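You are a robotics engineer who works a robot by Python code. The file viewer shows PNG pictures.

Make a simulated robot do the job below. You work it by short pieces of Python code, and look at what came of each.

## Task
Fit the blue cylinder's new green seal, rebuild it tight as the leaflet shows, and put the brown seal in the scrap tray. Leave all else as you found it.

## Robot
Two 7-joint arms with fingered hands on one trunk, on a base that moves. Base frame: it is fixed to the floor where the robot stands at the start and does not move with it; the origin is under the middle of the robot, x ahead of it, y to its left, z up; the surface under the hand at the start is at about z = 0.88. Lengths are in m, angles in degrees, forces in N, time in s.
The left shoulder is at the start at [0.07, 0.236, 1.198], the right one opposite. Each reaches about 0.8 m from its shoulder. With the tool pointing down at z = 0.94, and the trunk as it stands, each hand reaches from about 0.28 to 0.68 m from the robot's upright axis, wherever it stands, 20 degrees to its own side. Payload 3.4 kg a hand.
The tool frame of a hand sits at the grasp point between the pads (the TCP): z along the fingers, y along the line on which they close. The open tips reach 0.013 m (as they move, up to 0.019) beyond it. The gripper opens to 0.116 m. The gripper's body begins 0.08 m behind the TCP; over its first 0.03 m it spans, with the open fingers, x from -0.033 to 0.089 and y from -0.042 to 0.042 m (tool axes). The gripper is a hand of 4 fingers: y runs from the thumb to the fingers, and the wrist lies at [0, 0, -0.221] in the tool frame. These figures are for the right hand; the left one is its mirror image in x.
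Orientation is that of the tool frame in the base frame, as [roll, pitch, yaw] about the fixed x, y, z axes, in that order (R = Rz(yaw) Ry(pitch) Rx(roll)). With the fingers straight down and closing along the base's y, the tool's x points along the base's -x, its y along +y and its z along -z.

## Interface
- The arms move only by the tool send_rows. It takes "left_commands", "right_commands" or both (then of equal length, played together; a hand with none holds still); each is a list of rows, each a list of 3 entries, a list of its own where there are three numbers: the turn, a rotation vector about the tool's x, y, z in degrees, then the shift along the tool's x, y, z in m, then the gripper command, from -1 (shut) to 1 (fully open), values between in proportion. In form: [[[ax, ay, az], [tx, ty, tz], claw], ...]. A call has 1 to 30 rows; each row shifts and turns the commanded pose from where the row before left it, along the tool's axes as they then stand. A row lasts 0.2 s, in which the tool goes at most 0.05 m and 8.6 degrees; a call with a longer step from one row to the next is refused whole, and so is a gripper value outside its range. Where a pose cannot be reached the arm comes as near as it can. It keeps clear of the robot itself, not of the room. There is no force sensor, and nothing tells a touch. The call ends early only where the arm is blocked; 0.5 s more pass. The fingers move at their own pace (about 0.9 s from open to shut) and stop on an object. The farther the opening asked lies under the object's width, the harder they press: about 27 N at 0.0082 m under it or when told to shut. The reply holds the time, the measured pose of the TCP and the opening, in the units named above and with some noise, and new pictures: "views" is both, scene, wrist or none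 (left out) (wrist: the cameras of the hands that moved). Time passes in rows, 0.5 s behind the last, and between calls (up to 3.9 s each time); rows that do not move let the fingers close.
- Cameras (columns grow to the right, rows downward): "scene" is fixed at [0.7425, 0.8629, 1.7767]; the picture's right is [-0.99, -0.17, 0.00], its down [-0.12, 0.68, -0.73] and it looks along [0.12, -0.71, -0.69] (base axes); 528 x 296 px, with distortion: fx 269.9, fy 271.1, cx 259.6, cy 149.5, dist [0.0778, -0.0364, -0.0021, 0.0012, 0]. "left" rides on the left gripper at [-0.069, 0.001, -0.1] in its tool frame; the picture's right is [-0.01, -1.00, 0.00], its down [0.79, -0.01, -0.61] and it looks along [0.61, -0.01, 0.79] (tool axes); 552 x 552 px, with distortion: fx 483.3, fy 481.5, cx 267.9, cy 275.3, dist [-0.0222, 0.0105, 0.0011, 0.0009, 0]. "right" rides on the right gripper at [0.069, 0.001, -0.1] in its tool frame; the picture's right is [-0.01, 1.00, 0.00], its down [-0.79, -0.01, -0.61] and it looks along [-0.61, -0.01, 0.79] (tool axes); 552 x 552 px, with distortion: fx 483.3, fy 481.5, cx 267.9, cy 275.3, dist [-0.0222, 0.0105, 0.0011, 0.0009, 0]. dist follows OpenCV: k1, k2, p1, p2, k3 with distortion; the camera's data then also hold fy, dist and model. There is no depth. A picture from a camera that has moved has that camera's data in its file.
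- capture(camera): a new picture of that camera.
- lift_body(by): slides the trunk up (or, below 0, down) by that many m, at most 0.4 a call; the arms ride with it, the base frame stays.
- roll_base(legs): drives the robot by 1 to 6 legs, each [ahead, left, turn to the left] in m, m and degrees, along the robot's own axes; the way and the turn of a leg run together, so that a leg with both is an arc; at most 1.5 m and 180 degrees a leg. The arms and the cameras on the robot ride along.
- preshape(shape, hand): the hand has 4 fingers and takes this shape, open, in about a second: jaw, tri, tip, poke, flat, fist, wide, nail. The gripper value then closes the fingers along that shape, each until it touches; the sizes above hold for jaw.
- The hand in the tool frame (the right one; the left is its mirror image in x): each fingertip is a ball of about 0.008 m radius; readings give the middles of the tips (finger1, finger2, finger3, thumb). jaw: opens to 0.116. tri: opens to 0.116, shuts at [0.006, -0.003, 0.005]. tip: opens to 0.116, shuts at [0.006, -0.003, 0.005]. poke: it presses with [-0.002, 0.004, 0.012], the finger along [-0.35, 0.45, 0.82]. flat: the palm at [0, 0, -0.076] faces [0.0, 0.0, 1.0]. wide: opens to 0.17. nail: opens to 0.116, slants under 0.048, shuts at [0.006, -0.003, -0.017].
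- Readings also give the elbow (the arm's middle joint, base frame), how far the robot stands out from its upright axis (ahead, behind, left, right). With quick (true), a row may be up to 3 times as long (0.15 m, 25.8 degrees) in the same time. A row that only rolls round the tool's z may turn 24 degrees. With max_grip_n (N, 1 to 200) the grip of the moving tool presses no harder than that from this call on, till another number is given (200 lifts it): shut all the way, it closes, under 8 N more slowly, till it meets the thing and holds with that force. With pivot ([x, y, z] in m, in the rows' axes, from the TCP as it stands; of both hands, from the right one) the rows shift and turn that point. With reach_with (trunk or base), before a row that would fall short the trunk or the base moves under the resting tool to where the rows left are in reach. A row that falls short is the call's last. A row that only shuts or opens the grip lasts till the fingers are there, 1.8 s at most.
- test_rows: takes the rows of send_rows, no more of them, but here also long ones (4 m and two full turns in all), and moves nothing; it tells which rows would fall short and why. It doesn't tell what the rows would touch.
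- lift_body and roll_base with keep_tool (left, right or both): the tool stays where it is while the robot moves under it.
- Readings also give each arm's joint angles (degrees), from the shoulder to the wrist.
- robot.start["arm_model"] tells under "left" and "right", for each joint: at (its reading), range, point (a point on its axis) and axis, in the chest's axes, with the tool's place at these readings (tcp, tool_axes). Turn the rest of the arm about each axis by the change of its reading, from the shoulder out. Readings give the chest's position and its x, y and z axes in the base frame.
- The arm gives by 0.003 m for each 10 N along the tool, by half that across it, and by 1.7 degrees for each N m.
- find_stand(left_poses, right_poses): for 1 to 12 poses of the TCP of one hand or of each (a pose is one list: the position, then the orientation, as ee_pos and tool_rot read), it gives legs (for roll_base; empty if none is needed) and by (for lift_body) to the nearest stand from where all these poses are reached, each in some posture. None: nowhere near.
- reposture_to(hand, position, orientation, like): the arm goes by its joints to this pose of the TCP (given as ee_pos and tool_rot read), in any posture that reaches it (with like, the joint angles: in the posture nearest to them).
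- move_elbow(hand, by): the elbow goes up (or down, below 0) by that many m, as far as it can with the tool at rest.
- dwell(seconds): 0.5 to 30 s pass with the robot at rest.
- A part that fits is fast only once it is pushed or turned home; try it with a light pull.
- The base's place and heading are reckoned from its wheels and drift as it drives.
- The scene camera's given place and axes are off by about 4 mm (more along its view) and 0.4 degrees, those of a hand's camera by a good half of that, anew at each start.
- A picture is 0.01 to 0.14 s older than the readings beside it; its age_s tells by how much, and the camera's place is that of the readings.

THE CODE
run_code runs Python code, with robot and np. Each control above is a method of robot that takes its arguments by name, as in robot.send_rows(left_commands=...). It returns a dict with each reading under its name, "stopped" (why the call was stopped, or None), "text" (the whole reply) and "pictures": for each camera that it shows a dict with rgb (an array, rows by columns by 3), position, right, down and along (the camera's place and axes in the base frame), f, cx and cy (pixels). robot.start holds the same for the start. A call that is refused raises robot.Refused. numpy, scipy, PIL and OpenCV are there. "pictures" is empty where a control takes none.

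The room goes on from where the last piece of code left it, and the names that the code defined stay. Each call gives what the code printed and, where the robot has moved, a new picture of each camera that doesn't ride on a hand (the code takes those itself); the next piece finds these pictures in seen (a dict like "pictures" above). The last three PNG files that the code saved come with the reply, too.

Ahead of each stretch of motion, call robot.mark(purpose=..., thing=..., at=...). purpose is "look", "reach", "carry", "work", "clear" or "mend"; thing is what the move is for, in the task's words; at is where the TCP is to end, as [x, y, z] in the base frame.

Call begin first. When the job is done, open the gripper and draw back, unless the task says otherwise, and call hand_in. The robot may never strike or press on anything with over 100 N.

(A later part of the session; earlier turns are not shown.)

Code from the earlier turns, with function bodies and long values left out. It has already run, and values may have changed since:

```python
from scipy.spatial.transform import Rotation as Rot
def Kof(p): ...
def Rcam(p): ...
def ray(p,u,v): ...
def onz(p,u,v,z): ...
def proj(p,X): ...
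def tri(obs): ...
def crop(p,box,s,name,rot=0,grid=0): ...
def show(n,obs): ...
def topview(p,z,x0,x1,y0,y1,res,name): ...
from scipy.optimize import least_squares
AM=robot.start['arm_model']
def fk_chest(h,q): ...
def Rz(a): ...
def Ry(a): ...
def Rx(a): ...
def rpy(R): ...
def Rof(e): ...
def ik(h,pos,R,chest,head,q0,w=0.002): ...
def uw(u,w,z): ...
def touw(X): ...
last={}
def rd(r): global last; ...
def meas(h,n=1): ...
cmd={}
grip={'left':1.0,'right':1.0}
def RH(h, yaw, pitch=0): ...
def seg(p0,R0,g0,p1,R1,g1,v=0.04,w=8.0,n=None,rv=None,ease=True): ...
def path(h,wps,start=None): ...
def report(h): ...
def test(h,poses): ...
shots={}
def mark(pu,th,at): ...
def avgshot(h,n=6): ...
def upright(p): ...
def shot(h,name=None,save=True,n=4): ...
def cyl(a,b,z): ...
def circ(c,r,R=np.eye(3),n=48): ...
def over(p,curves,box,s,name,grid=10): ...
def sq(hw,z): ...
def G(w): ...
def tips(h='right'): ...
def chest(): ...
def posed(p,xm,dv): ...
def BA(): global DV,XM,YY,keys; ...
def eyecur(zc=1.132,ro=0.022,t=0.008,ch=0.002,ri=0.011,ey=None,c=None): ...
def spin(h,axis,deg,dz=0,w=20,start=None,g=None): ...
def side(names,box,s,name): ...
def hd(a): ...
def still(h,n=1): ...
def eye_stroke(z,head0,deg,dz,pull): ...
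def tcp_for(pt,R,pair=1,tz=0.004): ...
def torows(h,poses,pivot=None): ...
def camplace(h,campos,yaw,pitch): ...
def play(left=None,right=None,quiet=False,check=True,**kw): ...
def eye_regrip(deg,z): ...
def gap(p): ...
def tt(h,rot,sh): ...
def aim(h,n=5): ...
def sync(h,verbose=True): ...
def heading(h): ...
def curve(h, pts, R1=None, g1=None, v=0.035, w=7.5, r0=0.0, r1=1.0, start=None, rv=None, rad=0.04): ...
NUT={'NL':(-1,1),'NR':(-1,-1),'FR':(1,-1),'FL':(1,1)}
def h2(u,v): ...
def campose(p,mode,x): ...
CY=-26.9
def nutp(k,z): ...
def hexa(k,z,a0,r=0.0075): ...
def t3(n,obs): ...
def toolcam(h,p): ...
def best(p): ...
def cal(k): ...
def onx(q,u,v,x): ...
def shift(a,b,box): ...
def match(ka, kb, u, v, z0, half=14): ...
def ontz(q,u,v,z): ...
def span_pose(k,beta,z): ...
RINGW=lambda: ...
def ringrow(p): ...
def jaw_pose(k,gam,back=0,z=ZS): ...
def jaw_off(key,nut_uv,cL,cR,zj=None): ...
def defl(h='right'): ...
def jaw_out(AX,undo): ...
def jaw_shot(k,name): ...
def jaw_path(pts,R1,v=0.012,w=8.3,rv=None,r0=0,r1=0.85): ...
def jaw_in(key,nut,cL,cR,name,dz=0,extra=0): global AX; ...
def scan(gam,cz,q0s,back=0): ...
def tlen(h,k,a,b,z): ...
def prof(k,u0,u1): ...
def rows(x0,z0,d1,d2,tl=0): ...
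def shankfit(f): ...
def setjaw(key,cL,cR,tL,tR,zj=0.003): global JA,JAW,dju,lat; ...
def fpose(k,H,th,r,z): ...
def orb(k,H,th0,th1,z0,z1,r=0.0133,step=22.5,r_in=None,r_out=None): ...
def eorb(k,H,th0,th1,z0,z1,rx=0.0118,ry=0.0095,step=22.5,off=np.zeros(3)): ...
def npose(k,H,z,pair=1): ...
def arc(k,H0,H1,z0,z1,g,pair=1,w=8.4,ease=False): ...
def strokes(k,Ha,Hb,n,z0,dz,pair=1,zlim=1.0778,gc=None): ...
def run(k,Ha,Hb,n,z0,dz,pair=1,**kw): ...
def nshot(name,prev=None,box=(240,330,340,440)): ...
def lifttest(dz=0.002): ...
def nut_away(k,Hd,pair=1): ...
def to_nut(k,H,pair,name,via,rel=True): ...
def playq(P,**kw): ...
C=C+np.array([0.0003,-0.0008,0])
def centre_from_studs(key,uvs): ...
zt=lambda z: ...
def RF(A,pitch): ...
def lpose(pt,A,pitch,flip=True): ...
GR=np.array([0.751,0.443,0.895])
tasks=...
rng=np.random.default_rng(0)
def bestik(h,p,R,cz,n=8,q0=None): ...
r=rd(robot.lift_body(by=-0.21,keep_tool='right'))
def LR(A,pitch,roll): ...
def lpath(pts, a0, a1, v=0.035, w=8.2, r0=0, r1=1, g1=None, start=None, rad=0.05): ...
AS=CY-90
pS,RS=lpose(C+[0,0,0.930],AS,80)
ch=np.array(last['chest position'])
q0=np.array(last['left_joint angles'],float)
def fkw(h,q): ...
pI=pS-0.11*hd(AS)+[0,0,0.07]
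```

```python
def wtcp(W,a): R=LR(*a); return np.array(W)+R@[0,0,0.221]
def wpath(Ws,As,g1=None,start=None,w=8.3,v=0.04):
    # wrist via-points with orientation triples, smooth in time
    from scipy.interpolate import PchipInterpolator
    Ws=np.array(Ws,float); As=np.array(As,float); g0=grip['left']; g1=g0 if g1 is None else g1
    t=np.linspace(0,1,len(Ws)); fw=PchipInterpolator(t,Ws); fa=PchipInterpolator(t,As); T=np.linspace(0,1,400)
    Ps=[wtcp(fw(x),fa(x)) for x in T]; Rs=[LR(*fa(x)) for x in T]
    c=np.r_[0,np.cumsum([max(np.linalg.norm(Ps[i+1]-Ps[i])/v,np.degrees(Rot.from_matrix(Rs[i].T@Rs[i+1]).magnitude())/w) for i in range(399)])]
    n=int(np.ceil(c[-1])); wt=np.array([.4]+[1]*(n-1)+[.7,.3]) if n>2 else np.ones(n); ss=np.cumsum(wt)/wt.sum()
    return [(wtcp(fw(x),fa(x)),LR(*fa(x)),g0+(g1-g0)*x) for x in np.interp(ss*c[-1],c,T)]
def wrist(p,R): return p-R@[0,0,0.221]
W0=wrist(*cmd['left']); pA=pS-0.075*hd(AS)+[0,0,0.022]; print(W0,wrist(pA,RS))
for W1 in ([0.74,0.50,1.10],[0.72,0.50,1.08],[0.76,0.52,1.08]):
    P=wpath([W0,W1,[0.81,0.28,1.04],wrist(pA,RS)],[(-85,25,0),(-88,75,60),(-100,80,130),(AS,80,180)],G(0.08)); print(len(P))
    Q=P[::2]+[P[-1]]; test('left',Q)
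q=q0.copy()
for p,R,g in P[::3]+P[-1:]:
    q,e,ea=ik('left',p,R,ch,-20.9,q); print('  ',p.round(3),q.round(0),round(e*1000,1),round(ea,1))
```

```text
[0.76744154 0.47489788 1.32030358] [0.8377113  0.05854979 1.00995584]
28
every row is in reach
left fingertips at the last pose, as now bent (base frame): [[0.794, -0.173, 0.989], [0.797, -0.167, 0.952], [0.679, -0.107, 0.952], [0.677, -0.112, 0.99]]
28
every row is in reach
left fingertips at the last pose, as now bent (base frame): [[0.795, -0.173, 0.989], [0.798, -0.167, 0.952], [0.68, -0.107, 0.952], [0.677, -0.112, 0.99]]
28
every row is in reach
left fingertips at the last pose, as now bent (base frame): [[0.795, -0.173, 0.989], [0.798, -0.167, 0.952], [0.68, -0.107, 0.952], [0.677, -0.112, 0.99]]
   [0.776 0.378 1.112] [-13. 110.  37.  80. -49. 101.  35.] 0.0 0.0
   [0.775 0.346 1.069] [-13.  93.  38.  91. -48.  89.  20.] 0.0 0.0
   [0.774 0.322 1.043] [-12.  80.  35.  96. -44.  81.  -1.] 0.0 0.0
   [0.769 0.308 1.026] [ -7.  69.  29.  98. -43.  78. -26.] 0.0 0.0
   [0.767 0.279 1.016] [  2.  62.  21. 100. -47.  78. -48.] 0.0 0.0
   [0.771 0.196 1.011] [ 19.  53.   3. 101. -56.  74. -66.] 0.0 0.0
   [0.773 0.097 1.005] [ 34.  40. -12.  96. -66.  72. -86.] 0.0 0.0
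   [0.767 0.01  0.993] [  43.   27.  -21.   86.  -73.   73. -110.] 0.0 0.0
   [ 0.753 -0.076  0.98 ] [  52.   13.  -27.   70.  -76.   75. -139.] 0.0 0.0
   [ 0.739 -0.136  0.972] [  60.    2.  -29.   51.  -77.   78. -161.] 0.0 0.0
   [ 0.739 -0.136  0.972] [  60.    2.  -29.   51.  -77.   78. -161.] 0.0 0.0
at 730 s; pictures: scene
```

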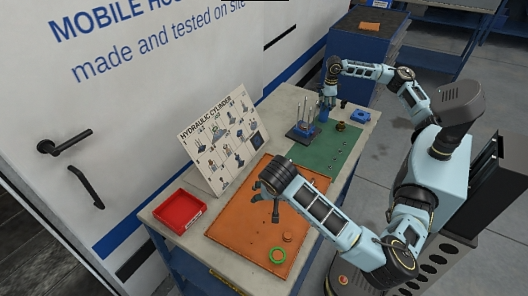

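```python
for cz in (1.09,1.11,1.13,1.145):
    ch=np.array([0.2299,0.1473,cz])
    for nm,pp in (('seal',pS),('pre',pA)):
      out=[]
      for qg in ([55,-8,-20,35,-85,70,-160],[67,-2,-50,35,-60,66,-165],[80,0,-80,35,-25,64,-168]):
        q,e,ea=ik('left',pp,RS,ch,-20.9,np.array(qg,float)); el=fkw('left',q)[2][3]; out.append((q.round(0).astype(int).tolist(),round(e*1000+ea,1),el.round(3).tolist()))
      print(cz,nm); [print('   ',o) for o in out]
```

```text
1.09 seal
    ([59, -11, -23, 39, -88, 74, -169], np.float64(0.0), [0.581, 0.199, 0.976])
    ([61, -8, -34, 39, -77, 71, -170], np.float64(0.0), [0.589, 0.209, 0.981])
    ([61, -7, -35, 39, -75, 70, -170], np.float64(0.0), [0.591, 0.21, 0.982])
1.09 pre
    ([57, -2, -21, 49, -85, 81, -164], np.float64(0.0), [0.598, 0.241, 0.963])
    ([63, 8, -46, 49, -60, 71, -167], np.float64(0.0), [0.62, 0.271, 0.985])
    ([67, 11, -57, 49, -49, 68, -170], np.float64(0.0), [0.628, 0.28, 0.999])
1.11 seal
    ([57, -11, -22, 40, -90, 74, -170], np.float64(3.4), [0.576, 0.201, 0.986])
    ([57, -11, -22, 40, -90, 74, -170], np.float64(3.4), [0.576, 0.201, 0.986])
    ([57, -11, -22, 40, -90, 74, -170], np.float64(3.4), [0.576, 0.201, 0.986])
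1.11 pre
    ([55, -3, -20, 47, -87, 82, -167], np.float64(0.0), [0.593, 0.238, 0.978])
    ([60, 5, -40, 47, -66, 73, -169], np.float64(0.0), [0.612, 0.263, 0.993])
    ([62, 7, -46, 47, -60, 72, -170], np.float64(0.0), [0.616, 0.268, 0.999])
1.13 seal
    ([54, -10, -24, 41, -90, 72, -170], np.float64(7.8), [0.572, 0.206, 0.995])
    ([54, -10, -24, 41, -90, 72, -170], np.float64(7.8), [0.572, 0.206, 0.995])
    ([54, -10, -24, 41, -90, 72, -170], np.float64(7.8), [0.572, 0.206, 0.995])
1.13 pre
    ([54, -4, -17, 45, -90, 83, -170], np.float64(0.3), [0.588, 0.234, 0.994])
    ([54, -4, -17, 45, -90, 83, -170], np.float64(0.3), [0.588, 0.234, 0.994])
    ([54, -4, -17, 45, -90, 83, -170], np.float64(0.3), [0.588, 0.234, 0.994])
1.145 seal
    ([53, -10, -25, 42, -90, 71, -170], np.float64(11.2), [0.569, 0.209, 1.004])
    ([53, -10, -25, 42, -90, 71, -170], np.float64(11.2), [0.569, 0.209, 1.004])
    ([53, -10, -25, 42, -90, 71, -170], np.float64(11.2), [0.569, 0.209, 1.004])
1.145 pre
    ([52, -4, -18, 46, -90, 81, -170], np.float64(3.7), [0.585, 0.237, 1.001])
    ([52, -4, -18, 46, -90, 81, -170], np.float64(3.7), [0.585, 0.237, 1.001])
    ([52, -4, -18, 46, -90, 81, -170], np.float64(3.7), [0.585, 0.237, 1.001])
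at 730 s; pictures: none, as the robot has not moved
```

```python
def ik7(h,pos,R,ch,q0,j7):
    Rc=Rz(-20.9); pc=Rc.T@(np.array(pos)-ch); Rt=Rc.T@R
    def f(x):
        p,Rq,_=fk_chest(h,np.r_[x,j7]); return np.r_[(p-pc)*100,Rot.from_matrix(Rt.T@Rq).as_rotvec()*20]
    s=least_squares(f,q0[:6],max_nfev=50); return np.r_[s.x,j7],np.linalg.norm(s.fun)
for cz in (1.02,1.045,1.067,1.09):
  ch=np.array([0.2299,0.1473,cz])
  for A_,pi in ((AS,80),(AS+4,80),(AS,73),(AS,85)):
    pp,RR_=lpose(C+[0,0,0.930],A_,pi); q,e=ik7('left',pp,RR_,ch,np.array([75,0,-65,42,-45,64,0.]),-170.5); print(cz,round(A_),pi,q.round(0),round(e,2),fkw('left',q)[2][3].round(3))
ch=np.array(last['chest position'])
```

```text
1.02 -117 80 [  80.    4.  -76.   45.  -29.   58. -170.] 0.0 [0.629 0.242 0.982]
1.02 -113 80 [  83.    9.  -84.   54.  -22.   48. -170.] 0.0 [0.638 0.263 0.99 ]
1.02 -117 73 [  91.    4.  -93.   44.  -17.   57. -170.] 0.0 [0.63  0.237 1.022]
1.02 -117 85 [  73.    3.  -62.   45.  -40.   60. -170.] 0.0 [0.621 0.238 0.953]
1.045 -117 80 [  75.    3.  -68.   44.  -39.   60. -170.] 0.0 [0.622 0.237 0.984]
1.045 -113 80 [  78.    8.  -78.   53.  -30.   50. -170.] 0.0 [0.633 0.26  0.992]
1.045 -117 73 [  85.    4.  -87.   44.  -24.   57. -170.] 0.0 [0.629 0.236 1.025]
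1.045 -117 85 [  67.   -1.  -51.   43.  -53.   64. -170.] 0.0 [0.609 0.228 0.955]
1.067 -117 80 [  69.    0.  -59.   42.  -50.   63. -170.] 0.0 [0.613 0.23  0.985]
1.067 -113 80 [  73.    7.  -72.   51.  -37.   51. -170.] 0.0 [0.626 0.256 0.994]
1.067 -117 73 [  81.    3.  -81.   43.  -32.   58. -170.] 0.0 [0.625 0.234 1.027]
1.067 -117 85 [  60.   -7.  -32.   40.  -74.   71. -170.] 0.0 [0.589 0.21  0.956]
1.09 -117 80 [  62.   -6.  -40.   39.  -70.   69. -170.] 0.0 [0.595 0.214 0.985]
1.09 -113 80 [  67.    4.  -64.   49.  -46.   54. -170.] 0.0 [0.616 0.249 0.994]
1.09 -117 73 [  75.    1.  -73.   41.  -42.   60. -170.] 0.0 [0.618 0.229 1.028]
1.09 -117 85 [  55.  -12.  -18.   41.  -90.   75. -170.] 0.48 [0.572 0.199 0.962]
at 730 s; pictures: none, as the robot has not moved
```

```python
PI=78; pS,RS=lpose(C+[0,0,0.930],AS,PI); pA=pS-0.075*hd(AS)+[0,0,0.022]
a1=(-96,74,105); P=wpath([W0,[0.75,0.49,1.12],[0.805,0.35,1.075]],[(-85,25,0),(-88,68,55),a1],G(0.08)); print(len(P))
play(left=P); print(last['left_elbow'],touw(np.array(last['left_elbow'])))
```

```text
18
left pos [0.7818 0.1369 1.0128] err mm [-1.  -1.8 -1.3] deg [-0.   0.  -0.2] w 0.0805 q [38.9, 56.7, -20.2, 97.0, -55.0, 68.5, -70.0] t 734.3
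[0.5694, 0.5109, 0.9585] [0.3413399  0.68463293 0.9585    ]
at 734 s; pictures: scene
```

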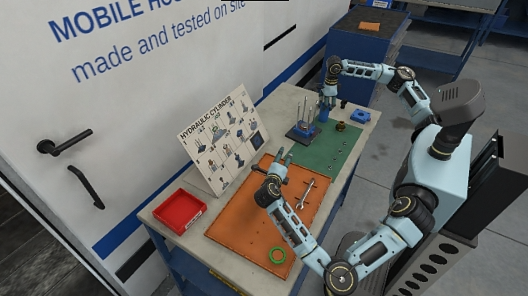

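```python
r=rd(robot.move_elbow(hand='left',by=0.09)); print(r['stopped'],r['left_elbow'],r['left_joint angles']); sync('left')
W1=wrist(*cmd['left']); P=wpath([W1,[0.825,0.20,1.05],wrist(pA,RS)],[a1,(-108,77,150),(AS,PI,180)],v=0.03); print(len(P)); test('left',P)
assert r['left_elbow'][2]>1.02
play(left=P); print(last['left_elbow']); sync('left'); p=shot('left','l58'); p['aim']=cmd['left']
```

```text
None [0.5653, 0.5376, 1.0448] [71.6, 72.1, -66.7, 96.9, -28.9, 55.8, -85.8]
sync left drift [0.2 0.5 0. ] [ 0.02  0.02 -0.03] meas-aim [-0.8 -2.5 -1. ]
13
every row is in reach
left fingertips at the last pose, as now bent (base frame): [[0.777, -0.166, 0.989], [0.781, -0.159, 0.952], [0.695, -0.116, 0.952], [0.692, -0.123, 0.989]]
left pos [ 0.7379 -0.1379  0.9719] err mm [-1.  -1.7  0.3] deg [ 0.   0.3 -0.1] w 0.0805 q [72.8, 14.0, -63.5, 52.8, -43.1, 65.1, -166.9] t 740.1
[0.6387, 0.2883, 0.9988]
sync left drift [-0.1 -0.1  0.1] [ 0.   -0.01  0.01] meas-aim [-1.  -1.6  0.1]
at 740 s; pictures: scene, l58.png
```

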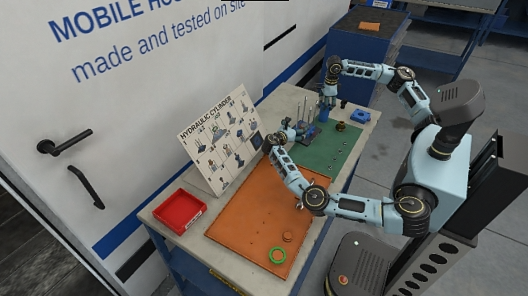

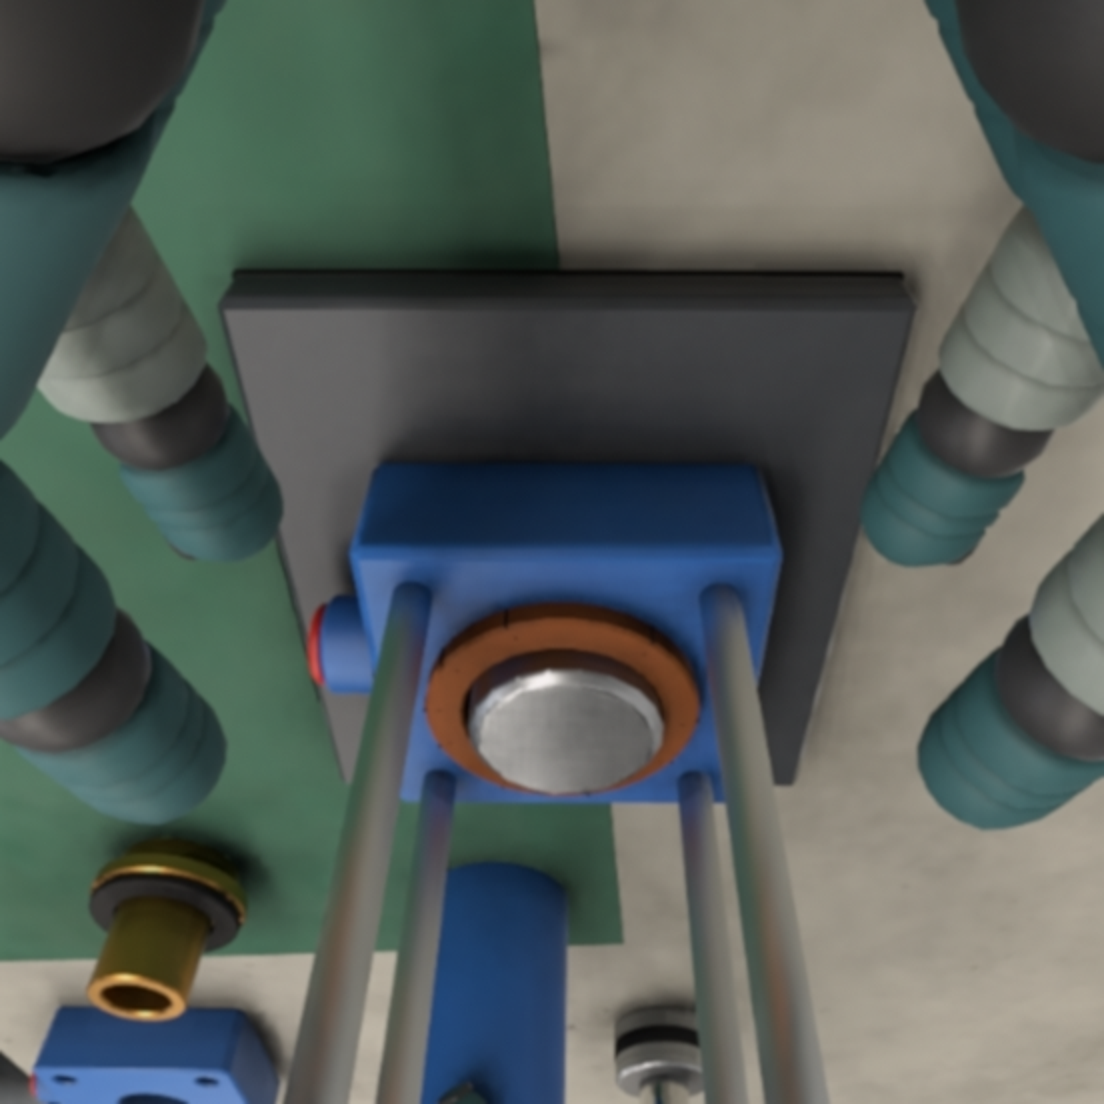

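```python
q=cal('l58')
over(q,[sq(0.04,0.922),circ(C+[0,0,0.927],0.028),circ(C+[0,0,0.934],0.019),sq(0.04,0.890)]+[circ(nutp(k,0.922),0.004) for k in NUT],(150,215,410,415),5,'a.png')
```

```text
at 740 s; pictures: a.png
```

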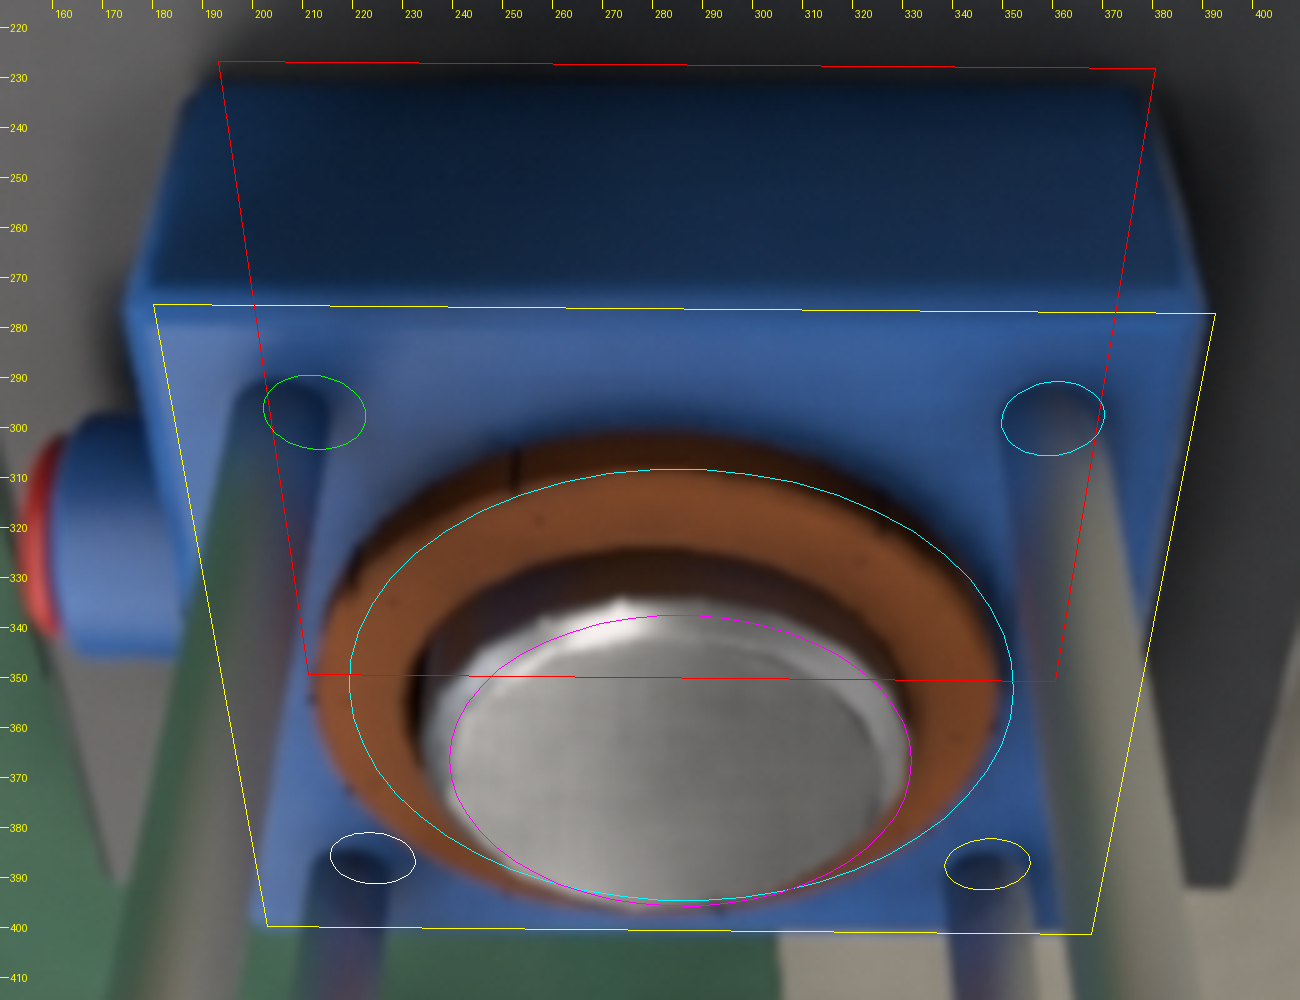

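```python
CL=C+0.002*hd(CY+180)
def ls(z,s=0): return lpose(CL+[0,0,z]+s*hd(AS),AS,PI)[0]
P=path('left',[dict(p=ls(0.942,-0.04),n=2,ease=False),dict(p=ls(0.938,-0.008),n=2,ease=False),dict(p=ls(0.935),g=G(0.066),n=2,ease=False)])
play(left=P); print(last['left_elbow']); tips('left'); sync('left'); p=shot('left','l59',save=False); p['aim']=cmd['left']
q=cal('l59'); over(q,[sq(0.04,0.922),circ(C+[0,0,0.927],0.0285),circ(C+[0,0,0.934],0.019)],(60,60,510,460),3,'a.png')
```

```text
left pos [ 0.7041 -0.2038  0.9541] err mm [ 0.9 -1.7 -0.5] deg [-0.1  0.3 -0.1] w 0.0632 q [72.4, 3.2, -64.9, 46.1, -45.4, 60.0, -168.1] t 741.9
[0.6207, 0.2384, 0.9975]
[[-0.0192, 0.039, 0.0054], [0.0195, 0.0394, 0.0054], [0.0191, -0.0388, 0.0047], [-0.019, -0.0391, 0.0047]]
sync left drift [-0.1 -0.3  0.1] [ 0.    0.01 -0.01] meas-aim [ 1.  -1.3 -0.6]
at 742 s; pictures: scene, a.png
```

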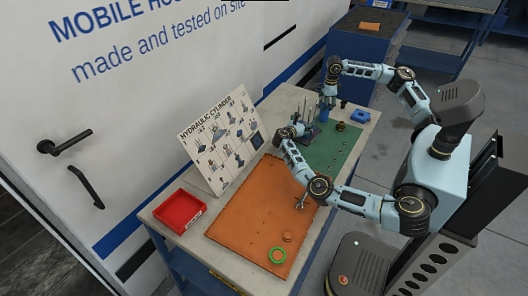

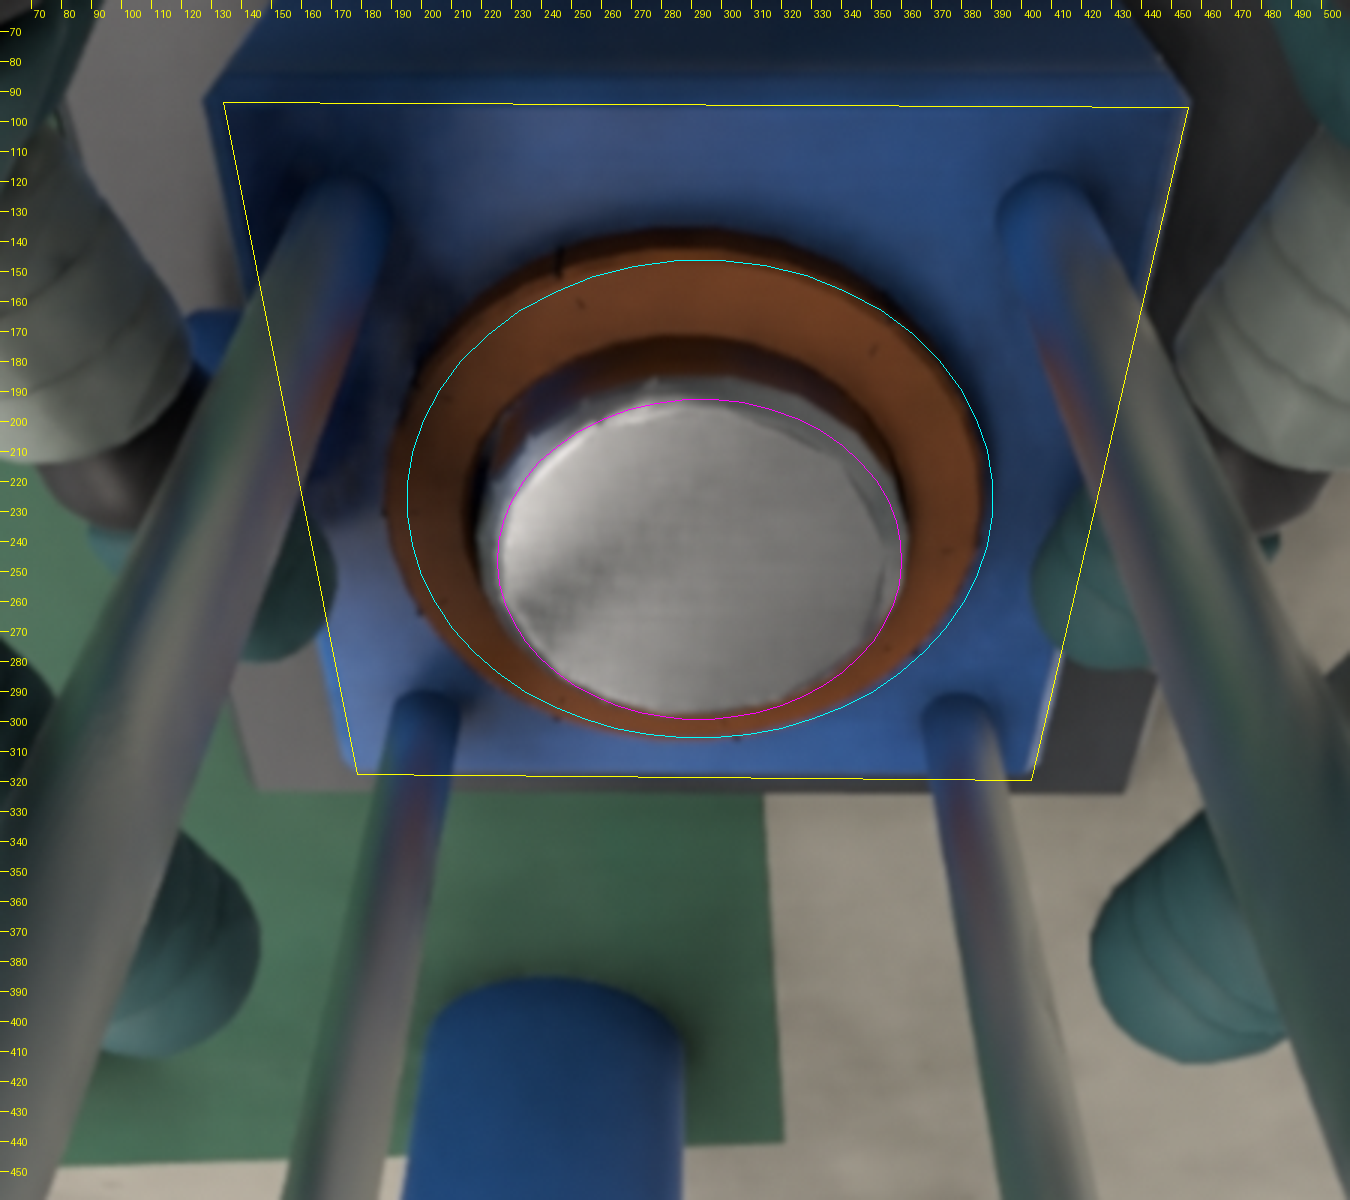

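```python
print(proj(toolcam('left',shots['l59']),[[0.019,0.039,0.005],[0.019,-0.039,0.005]]))
CL=CL-0.002*hd(AS)
play(left=path('left',[dict(p=ls(0.931),g=G(0.062),n=1),dict(p=ls(0.927),n=2)])); tips('left'); sync('left'); p=shot('left','l60',save=False); p['aim']=cmd['left']; side(['l59','l60'],(130,110,450,330),3,'a.png')
```

```text
[[423.92396976 254.73665086]
 [148.94357517 252.87883976]]
left pos [ 0.7042 -0.2011  0.9492] err mm [ 0.1 -0.8  2.6] deg [-0.2  0.2 -0.1] w 0.0627 q [71.8, 3.1, -64.6, 45.3, -45.3, 60.5, -169.4] t 743.2
[[-0.0192, 0.039, 0.0054], [0.019, 0.0387, 0.0048], [0.0191, -0.0388, 0.0047], [-0.019, -0.0391, 0.0047]]
sync left drift [-0.1 -0.  -0.2] [0. 0. 0.] meas-aim [ 0.2 -0.7  2.8]
at 743 s; pictures: scene, a.png
```

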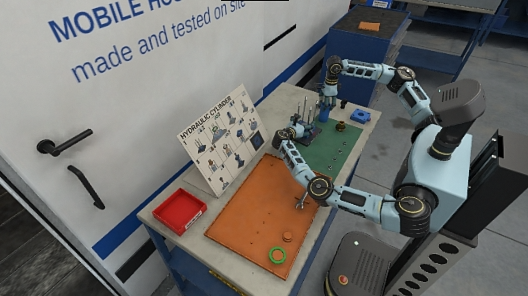

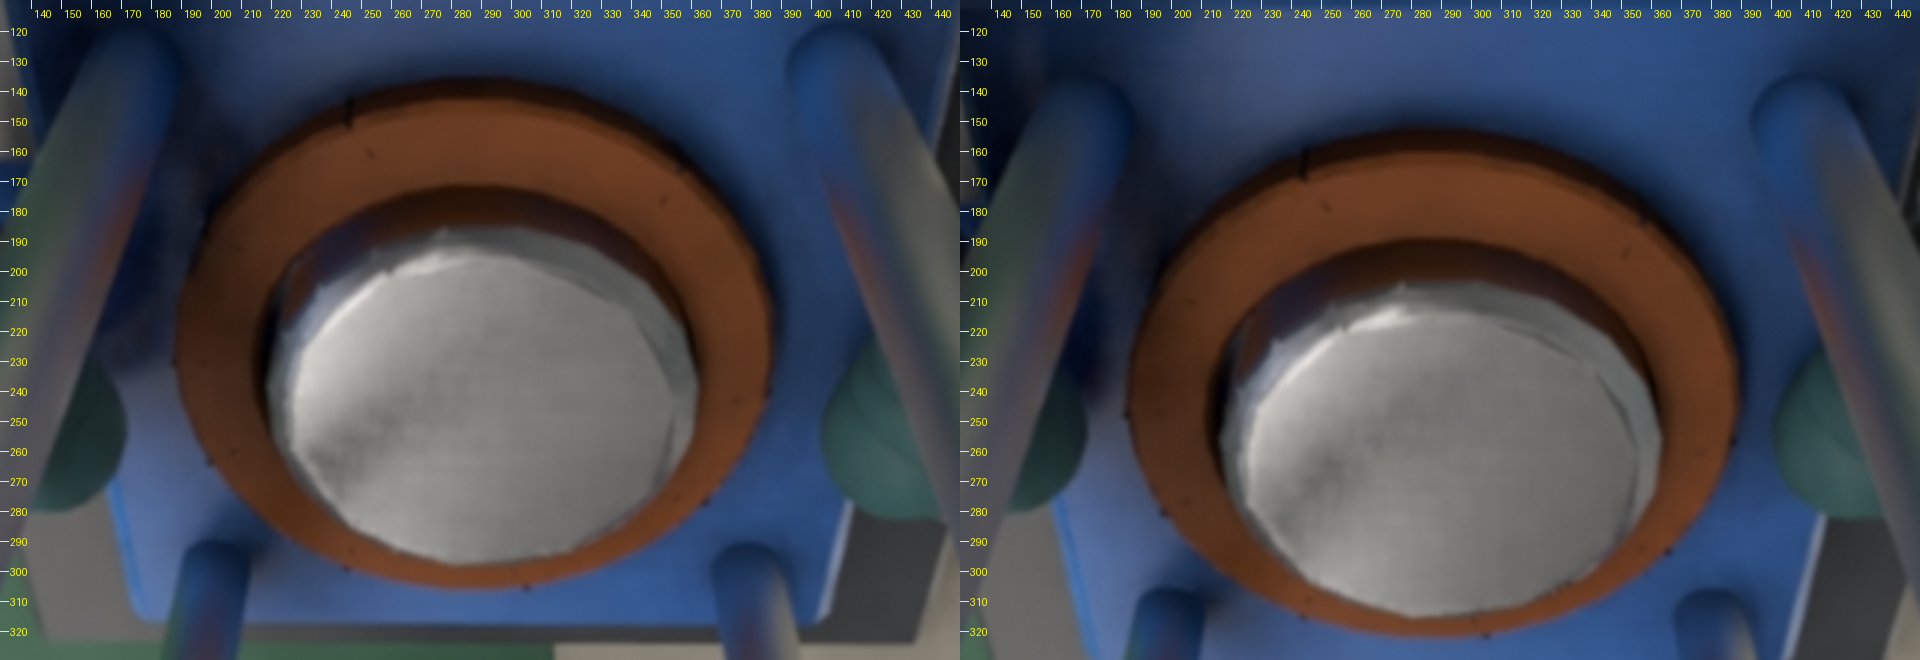

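```python
GSL=G(0.046)
play(left=[(ls(0.9283),RS,GSL)]*4,max_grip_n=8); tips('left'); p=shot('left','l61',save=False); p['aim']=cmd['left']
mark('carry','brown seal',ls(1.10))
play(left=[(ls(z),RS,GSL) for z in (0.930,0.932,0.936)]); tips('left'); sync('left'); p=shot('left','l62',save=False); p['aim']=cmd['left']; side(['l61','l62'],(130,110,450,430),3,'a.png')
```

```text
left pos [ 0.704  -0.2009  0.9497] err mm [-0.1 -0.6  1.8] deg [-0.1  0.2  0. ] w 0.0456 q [71.8, 3.4, -64.7, 45.9, -45.4, 60.3, -168.9] t 744.6
[[-0.0189, 0.0276, 0.0041], [0.0198, 0.0347, 0.0051], [0.0194, -0.0318, 0.0046], [-0.0187, -0.029, 0.0044]]
left pos [ 0.7057 -0.2012  0.956 ] err mm [ 1.6 -0.9  0.4] deg [-0.1  0.3 -0.3] w 0.0459 q [72.3, 3.6, -64.7, 46.5, -45.5, 60.1, -168.1] t 746.0
[[-0.0194, 0.0306, 0.0049], [0.019, 0.0322, 0.005], [0.0193, -0.0301, 0.0039], [-0.0191, -0.0311, 0.005]]
sync left drift [ 0.1 -0.   0. ] [-0.   -0.    0.01] meas-aim [ 1.5 -0.8  0.4]
at 746 s; pictures: scene, a.png
```

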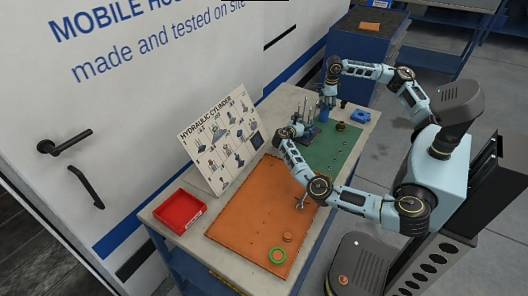

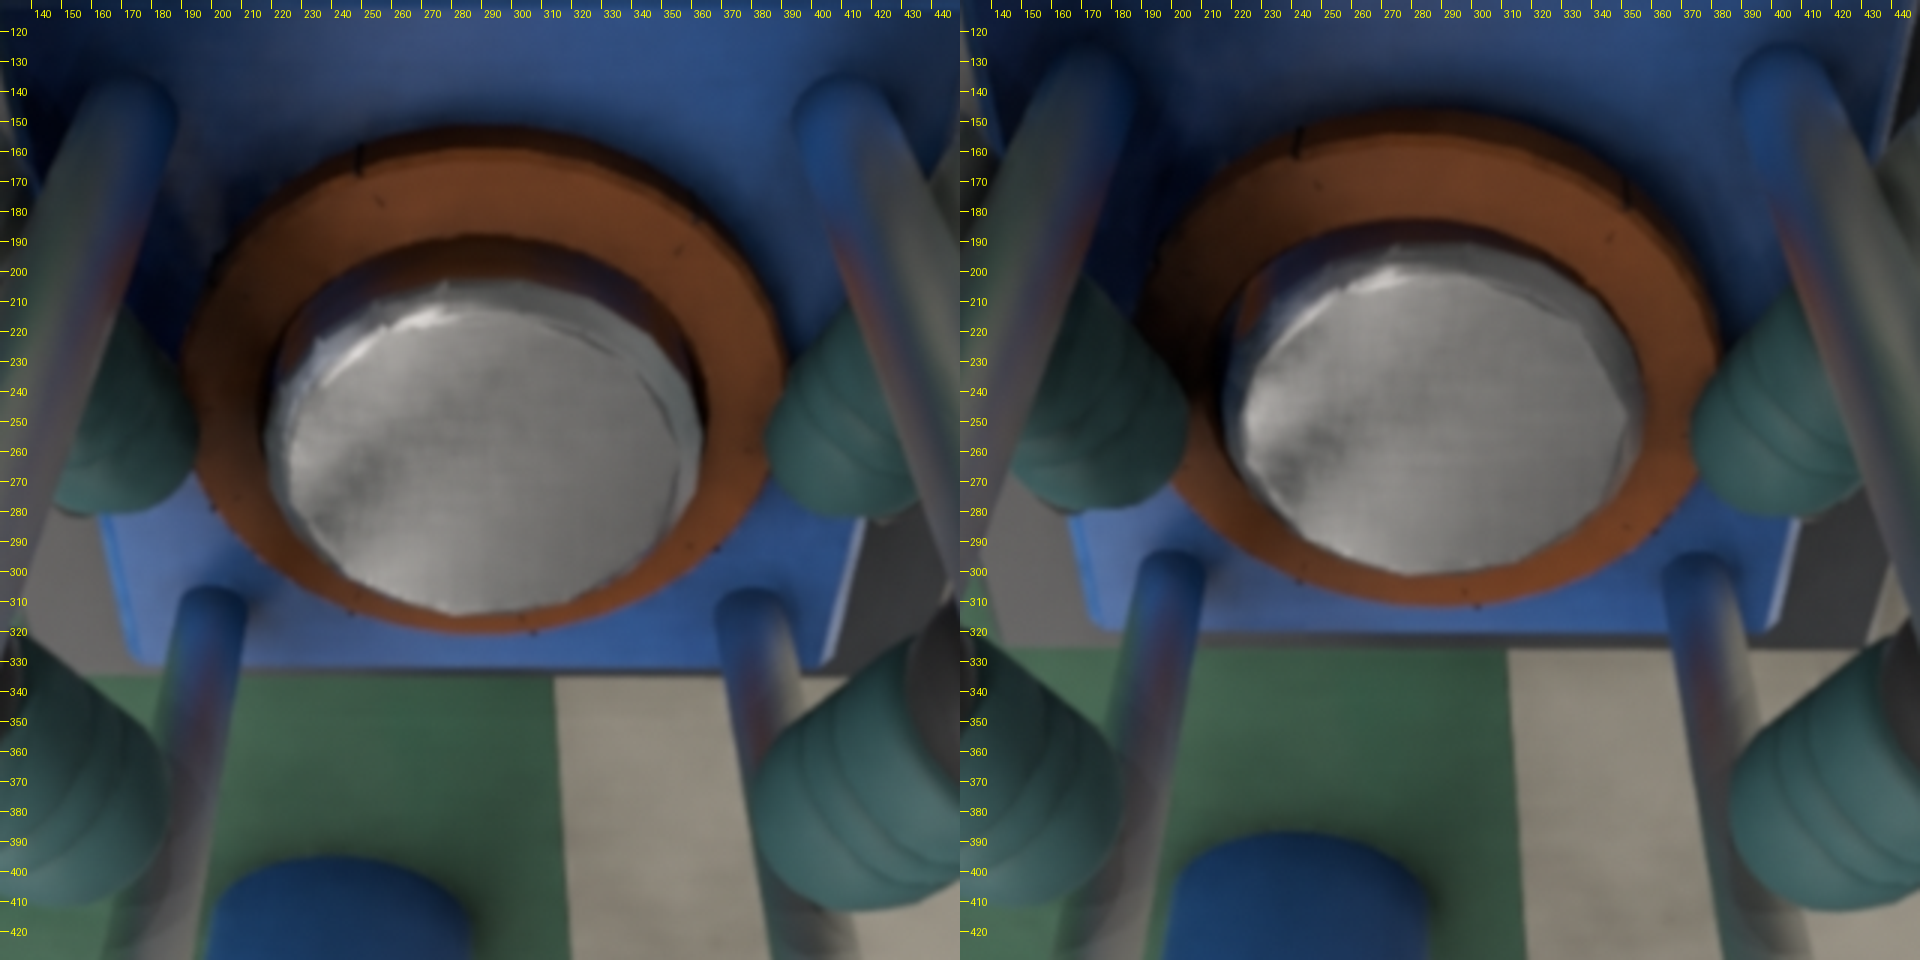

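```python
mark('mend','brown seal',ls(0.928))
CL=CL-0.001*hd(AS)+0.0008*hd(CY+180)*0
P=[(ls(0.936),RS,G(0.06)),(ls(0.932),RS,G(0.06)),(ls(0.928),RS,G(0.06))]+[(ls(0.928),RS,G(0.048))]*2+[(ls(z),RS,G(0.048)) for z in (0.924,0.920,0.916)]
play(left=P,max_grip_n=4); tips('left'); print(last['left_elbow']); sync('left'); p=shot('left','l63',save=False); p['aim']=cmd['left']; side(['l61','l63'],(130,110,450,430),3,'a.png')
```

```text
left pos [ 0.7049 -0.1992  0.9497] err mm [ 0.3  0.3 14.1] deg [-1.   0.5  0.1] w 0.0483 q [71.1, 2.8, -63.9, 44.4, -45.0, 60.9, -170.5] t 749.0
[[-0.0191, 0.0323, 0.0046], [0.0192, 0.0351, 0.005], [0.0185, -0.0328, 0.0051], [-0.0189, -0.0317, 0.0046]]
[0.6193, 0.2433, 0.9896]
sync left drift [-0.3  0.2  0.1] [-0.01  0.01 -0.  ] meas-aim [ 0.6  0.  14. ]
at 749 s; pictures: scene, a.png
```

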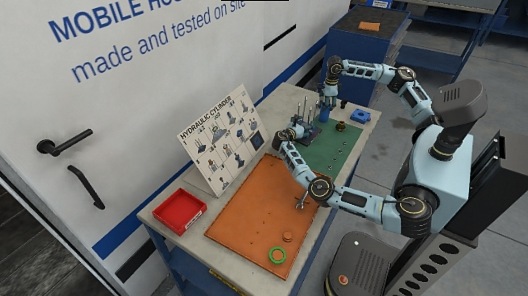

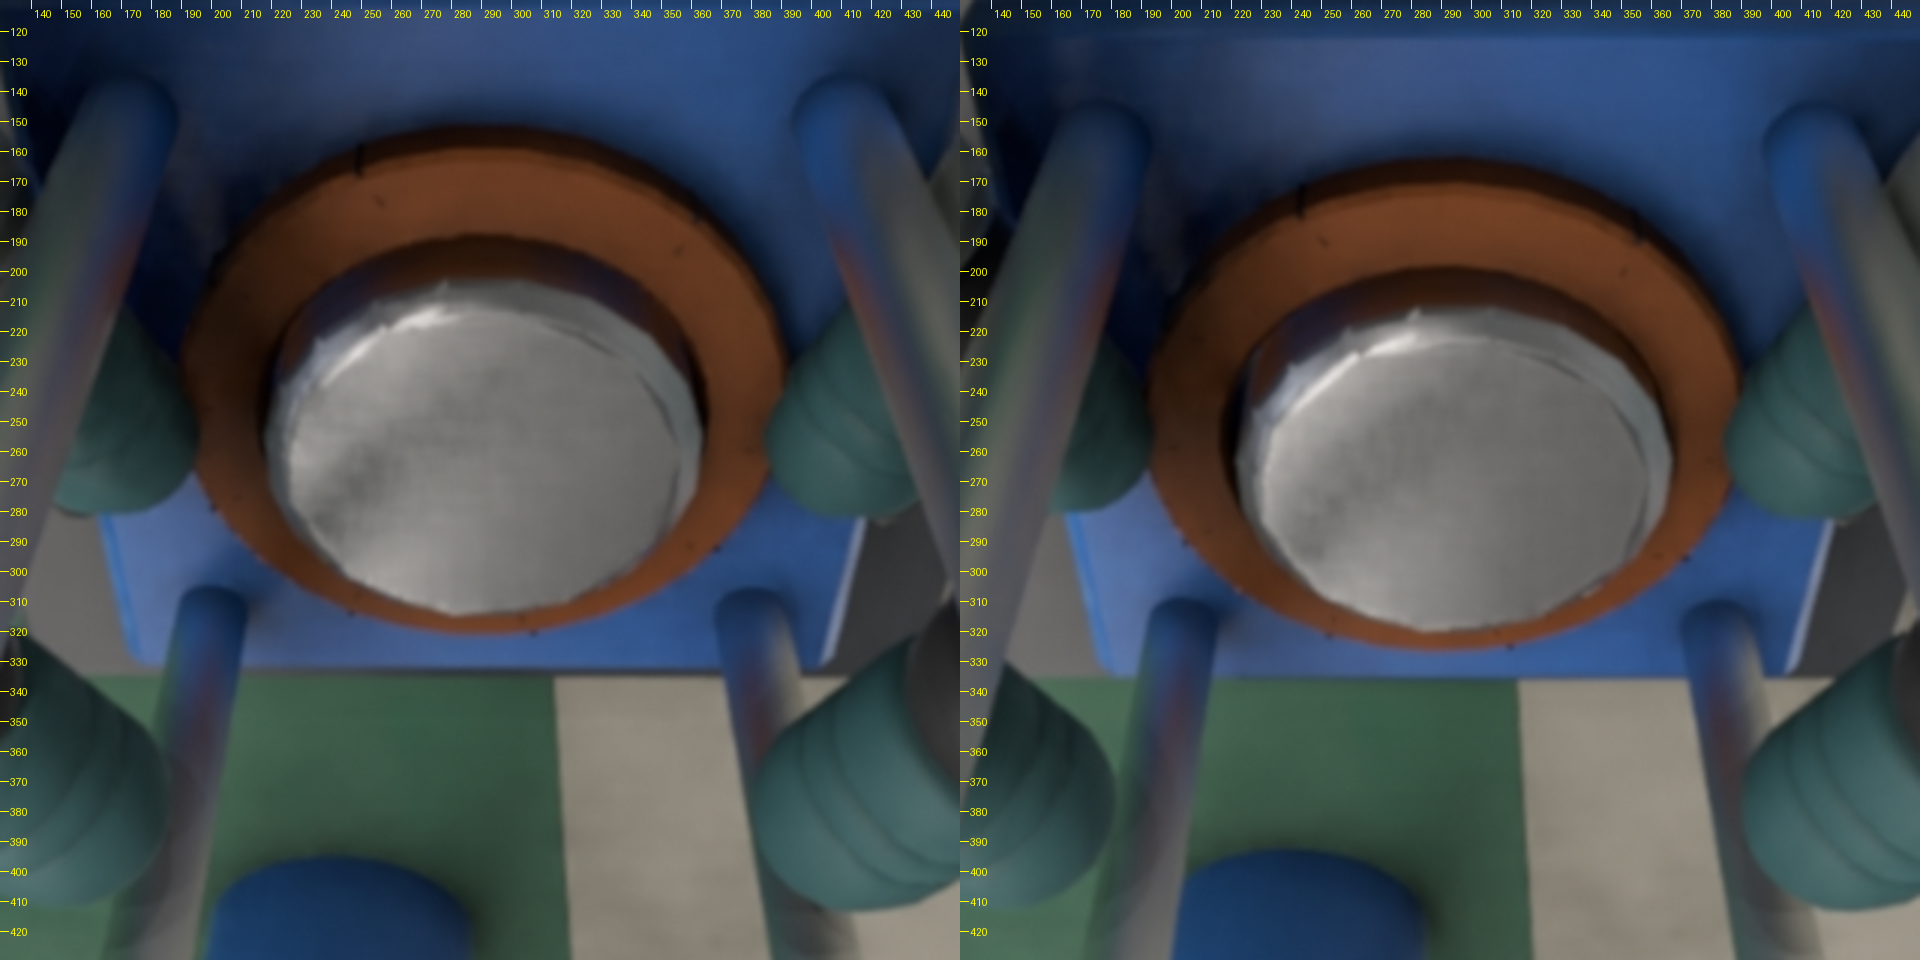

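```python
play(left=[(ls(z),RS,G(0.048)) for z in (0.924,0.9295,0.935,0.941)]); tips('left'); sync('left'); p=shot('left','l64',save=False); p['aim']=cmd['left']; side(['l62','l64'],(130,110,450,430),3,'a.png')
```

```text
left pos [ 0.7046 -0.2004  0.9604] err mm [ 0.  -0.9 -0.2] deg [ 0.2 -0.1  0. ] w 0.0478 q [72.8, 4.2, -64.5, 47.6, -46.2, 60.0, -166.9] t 750.5
[[-0.0191, 0.0323, 0.0046], [0.0187, 0.0329, 0.0051], [0.0185, -0.0328, 0.0051], [-0.0189, -0.0317, 0.0046]]
sync left drift [-0.1 -0.1 -0.1] [ 0.    0.   -0.01] meas-aim [ 0.1 -0.8 -0.1]
at 750 s; pictures: scene, a.png
```

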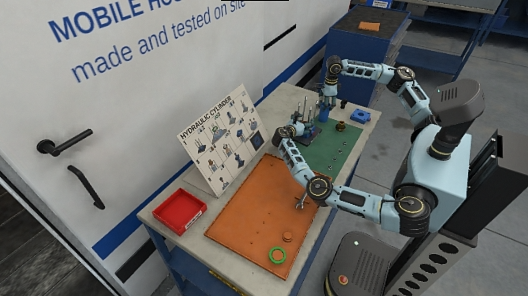

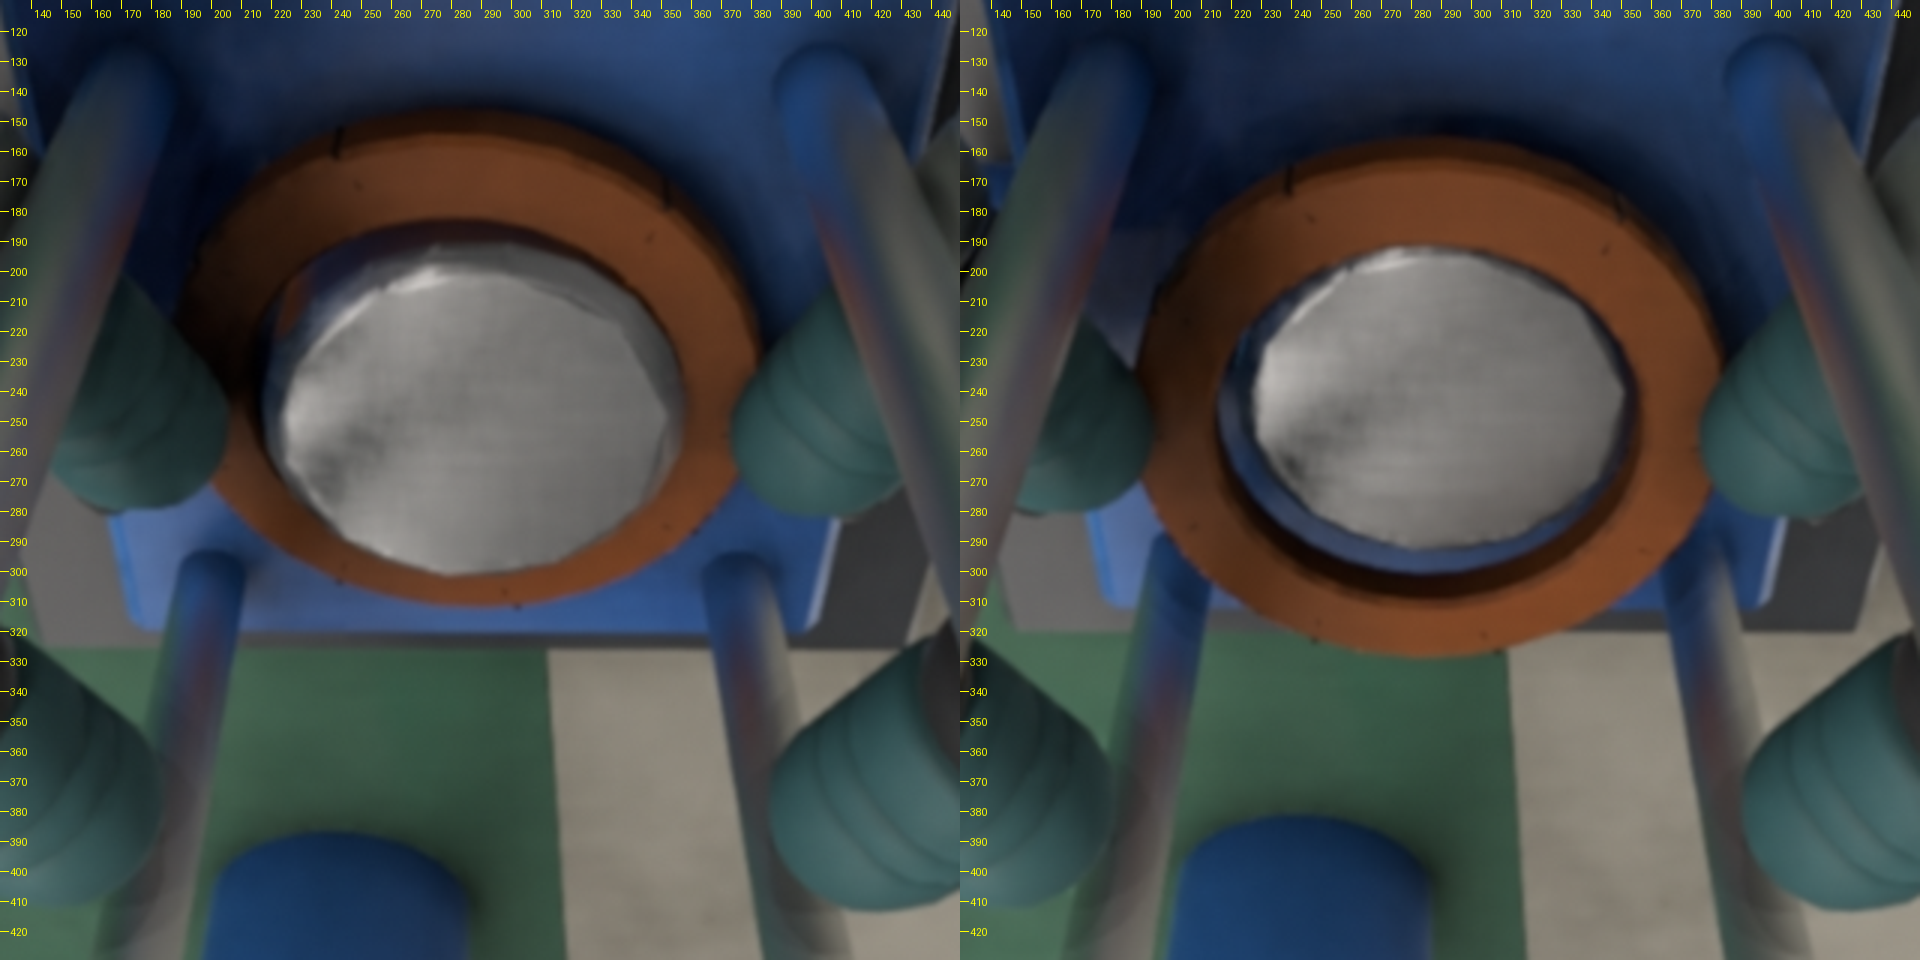

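```python
q=cal('ribs_placed'); a,b=onz(q,224,36,0.889),onz(q,287,33,0.889); print('step',a.round(4),b.round(4),np.linalg.norm(a-b),touw((a+b)/2))
a,b=onz(q,232,24,0.894),onz(q,276,23,0.894); print('upper',np.linalg.norm(a-b))
crop(shots['l46'],(0,280,552,552),2,'a.png',grid=20)
p=shot('scene','S5',save=False); crop(p,(130,150,340,290),6,'s.png',grid=10)
crop(shots['r107'],(220,145,320,225),9,'b.png',grid=10)
```

```text
step [0.7049 0.3727 0.889 ] [0.7401 0.3642 0.889 ] 0.036199659866104926 [0.53617813 0.60852311 0.889     ]
upper 0.025019680914095822
at 750 s; pictures: a.png, s.png, b.png
```

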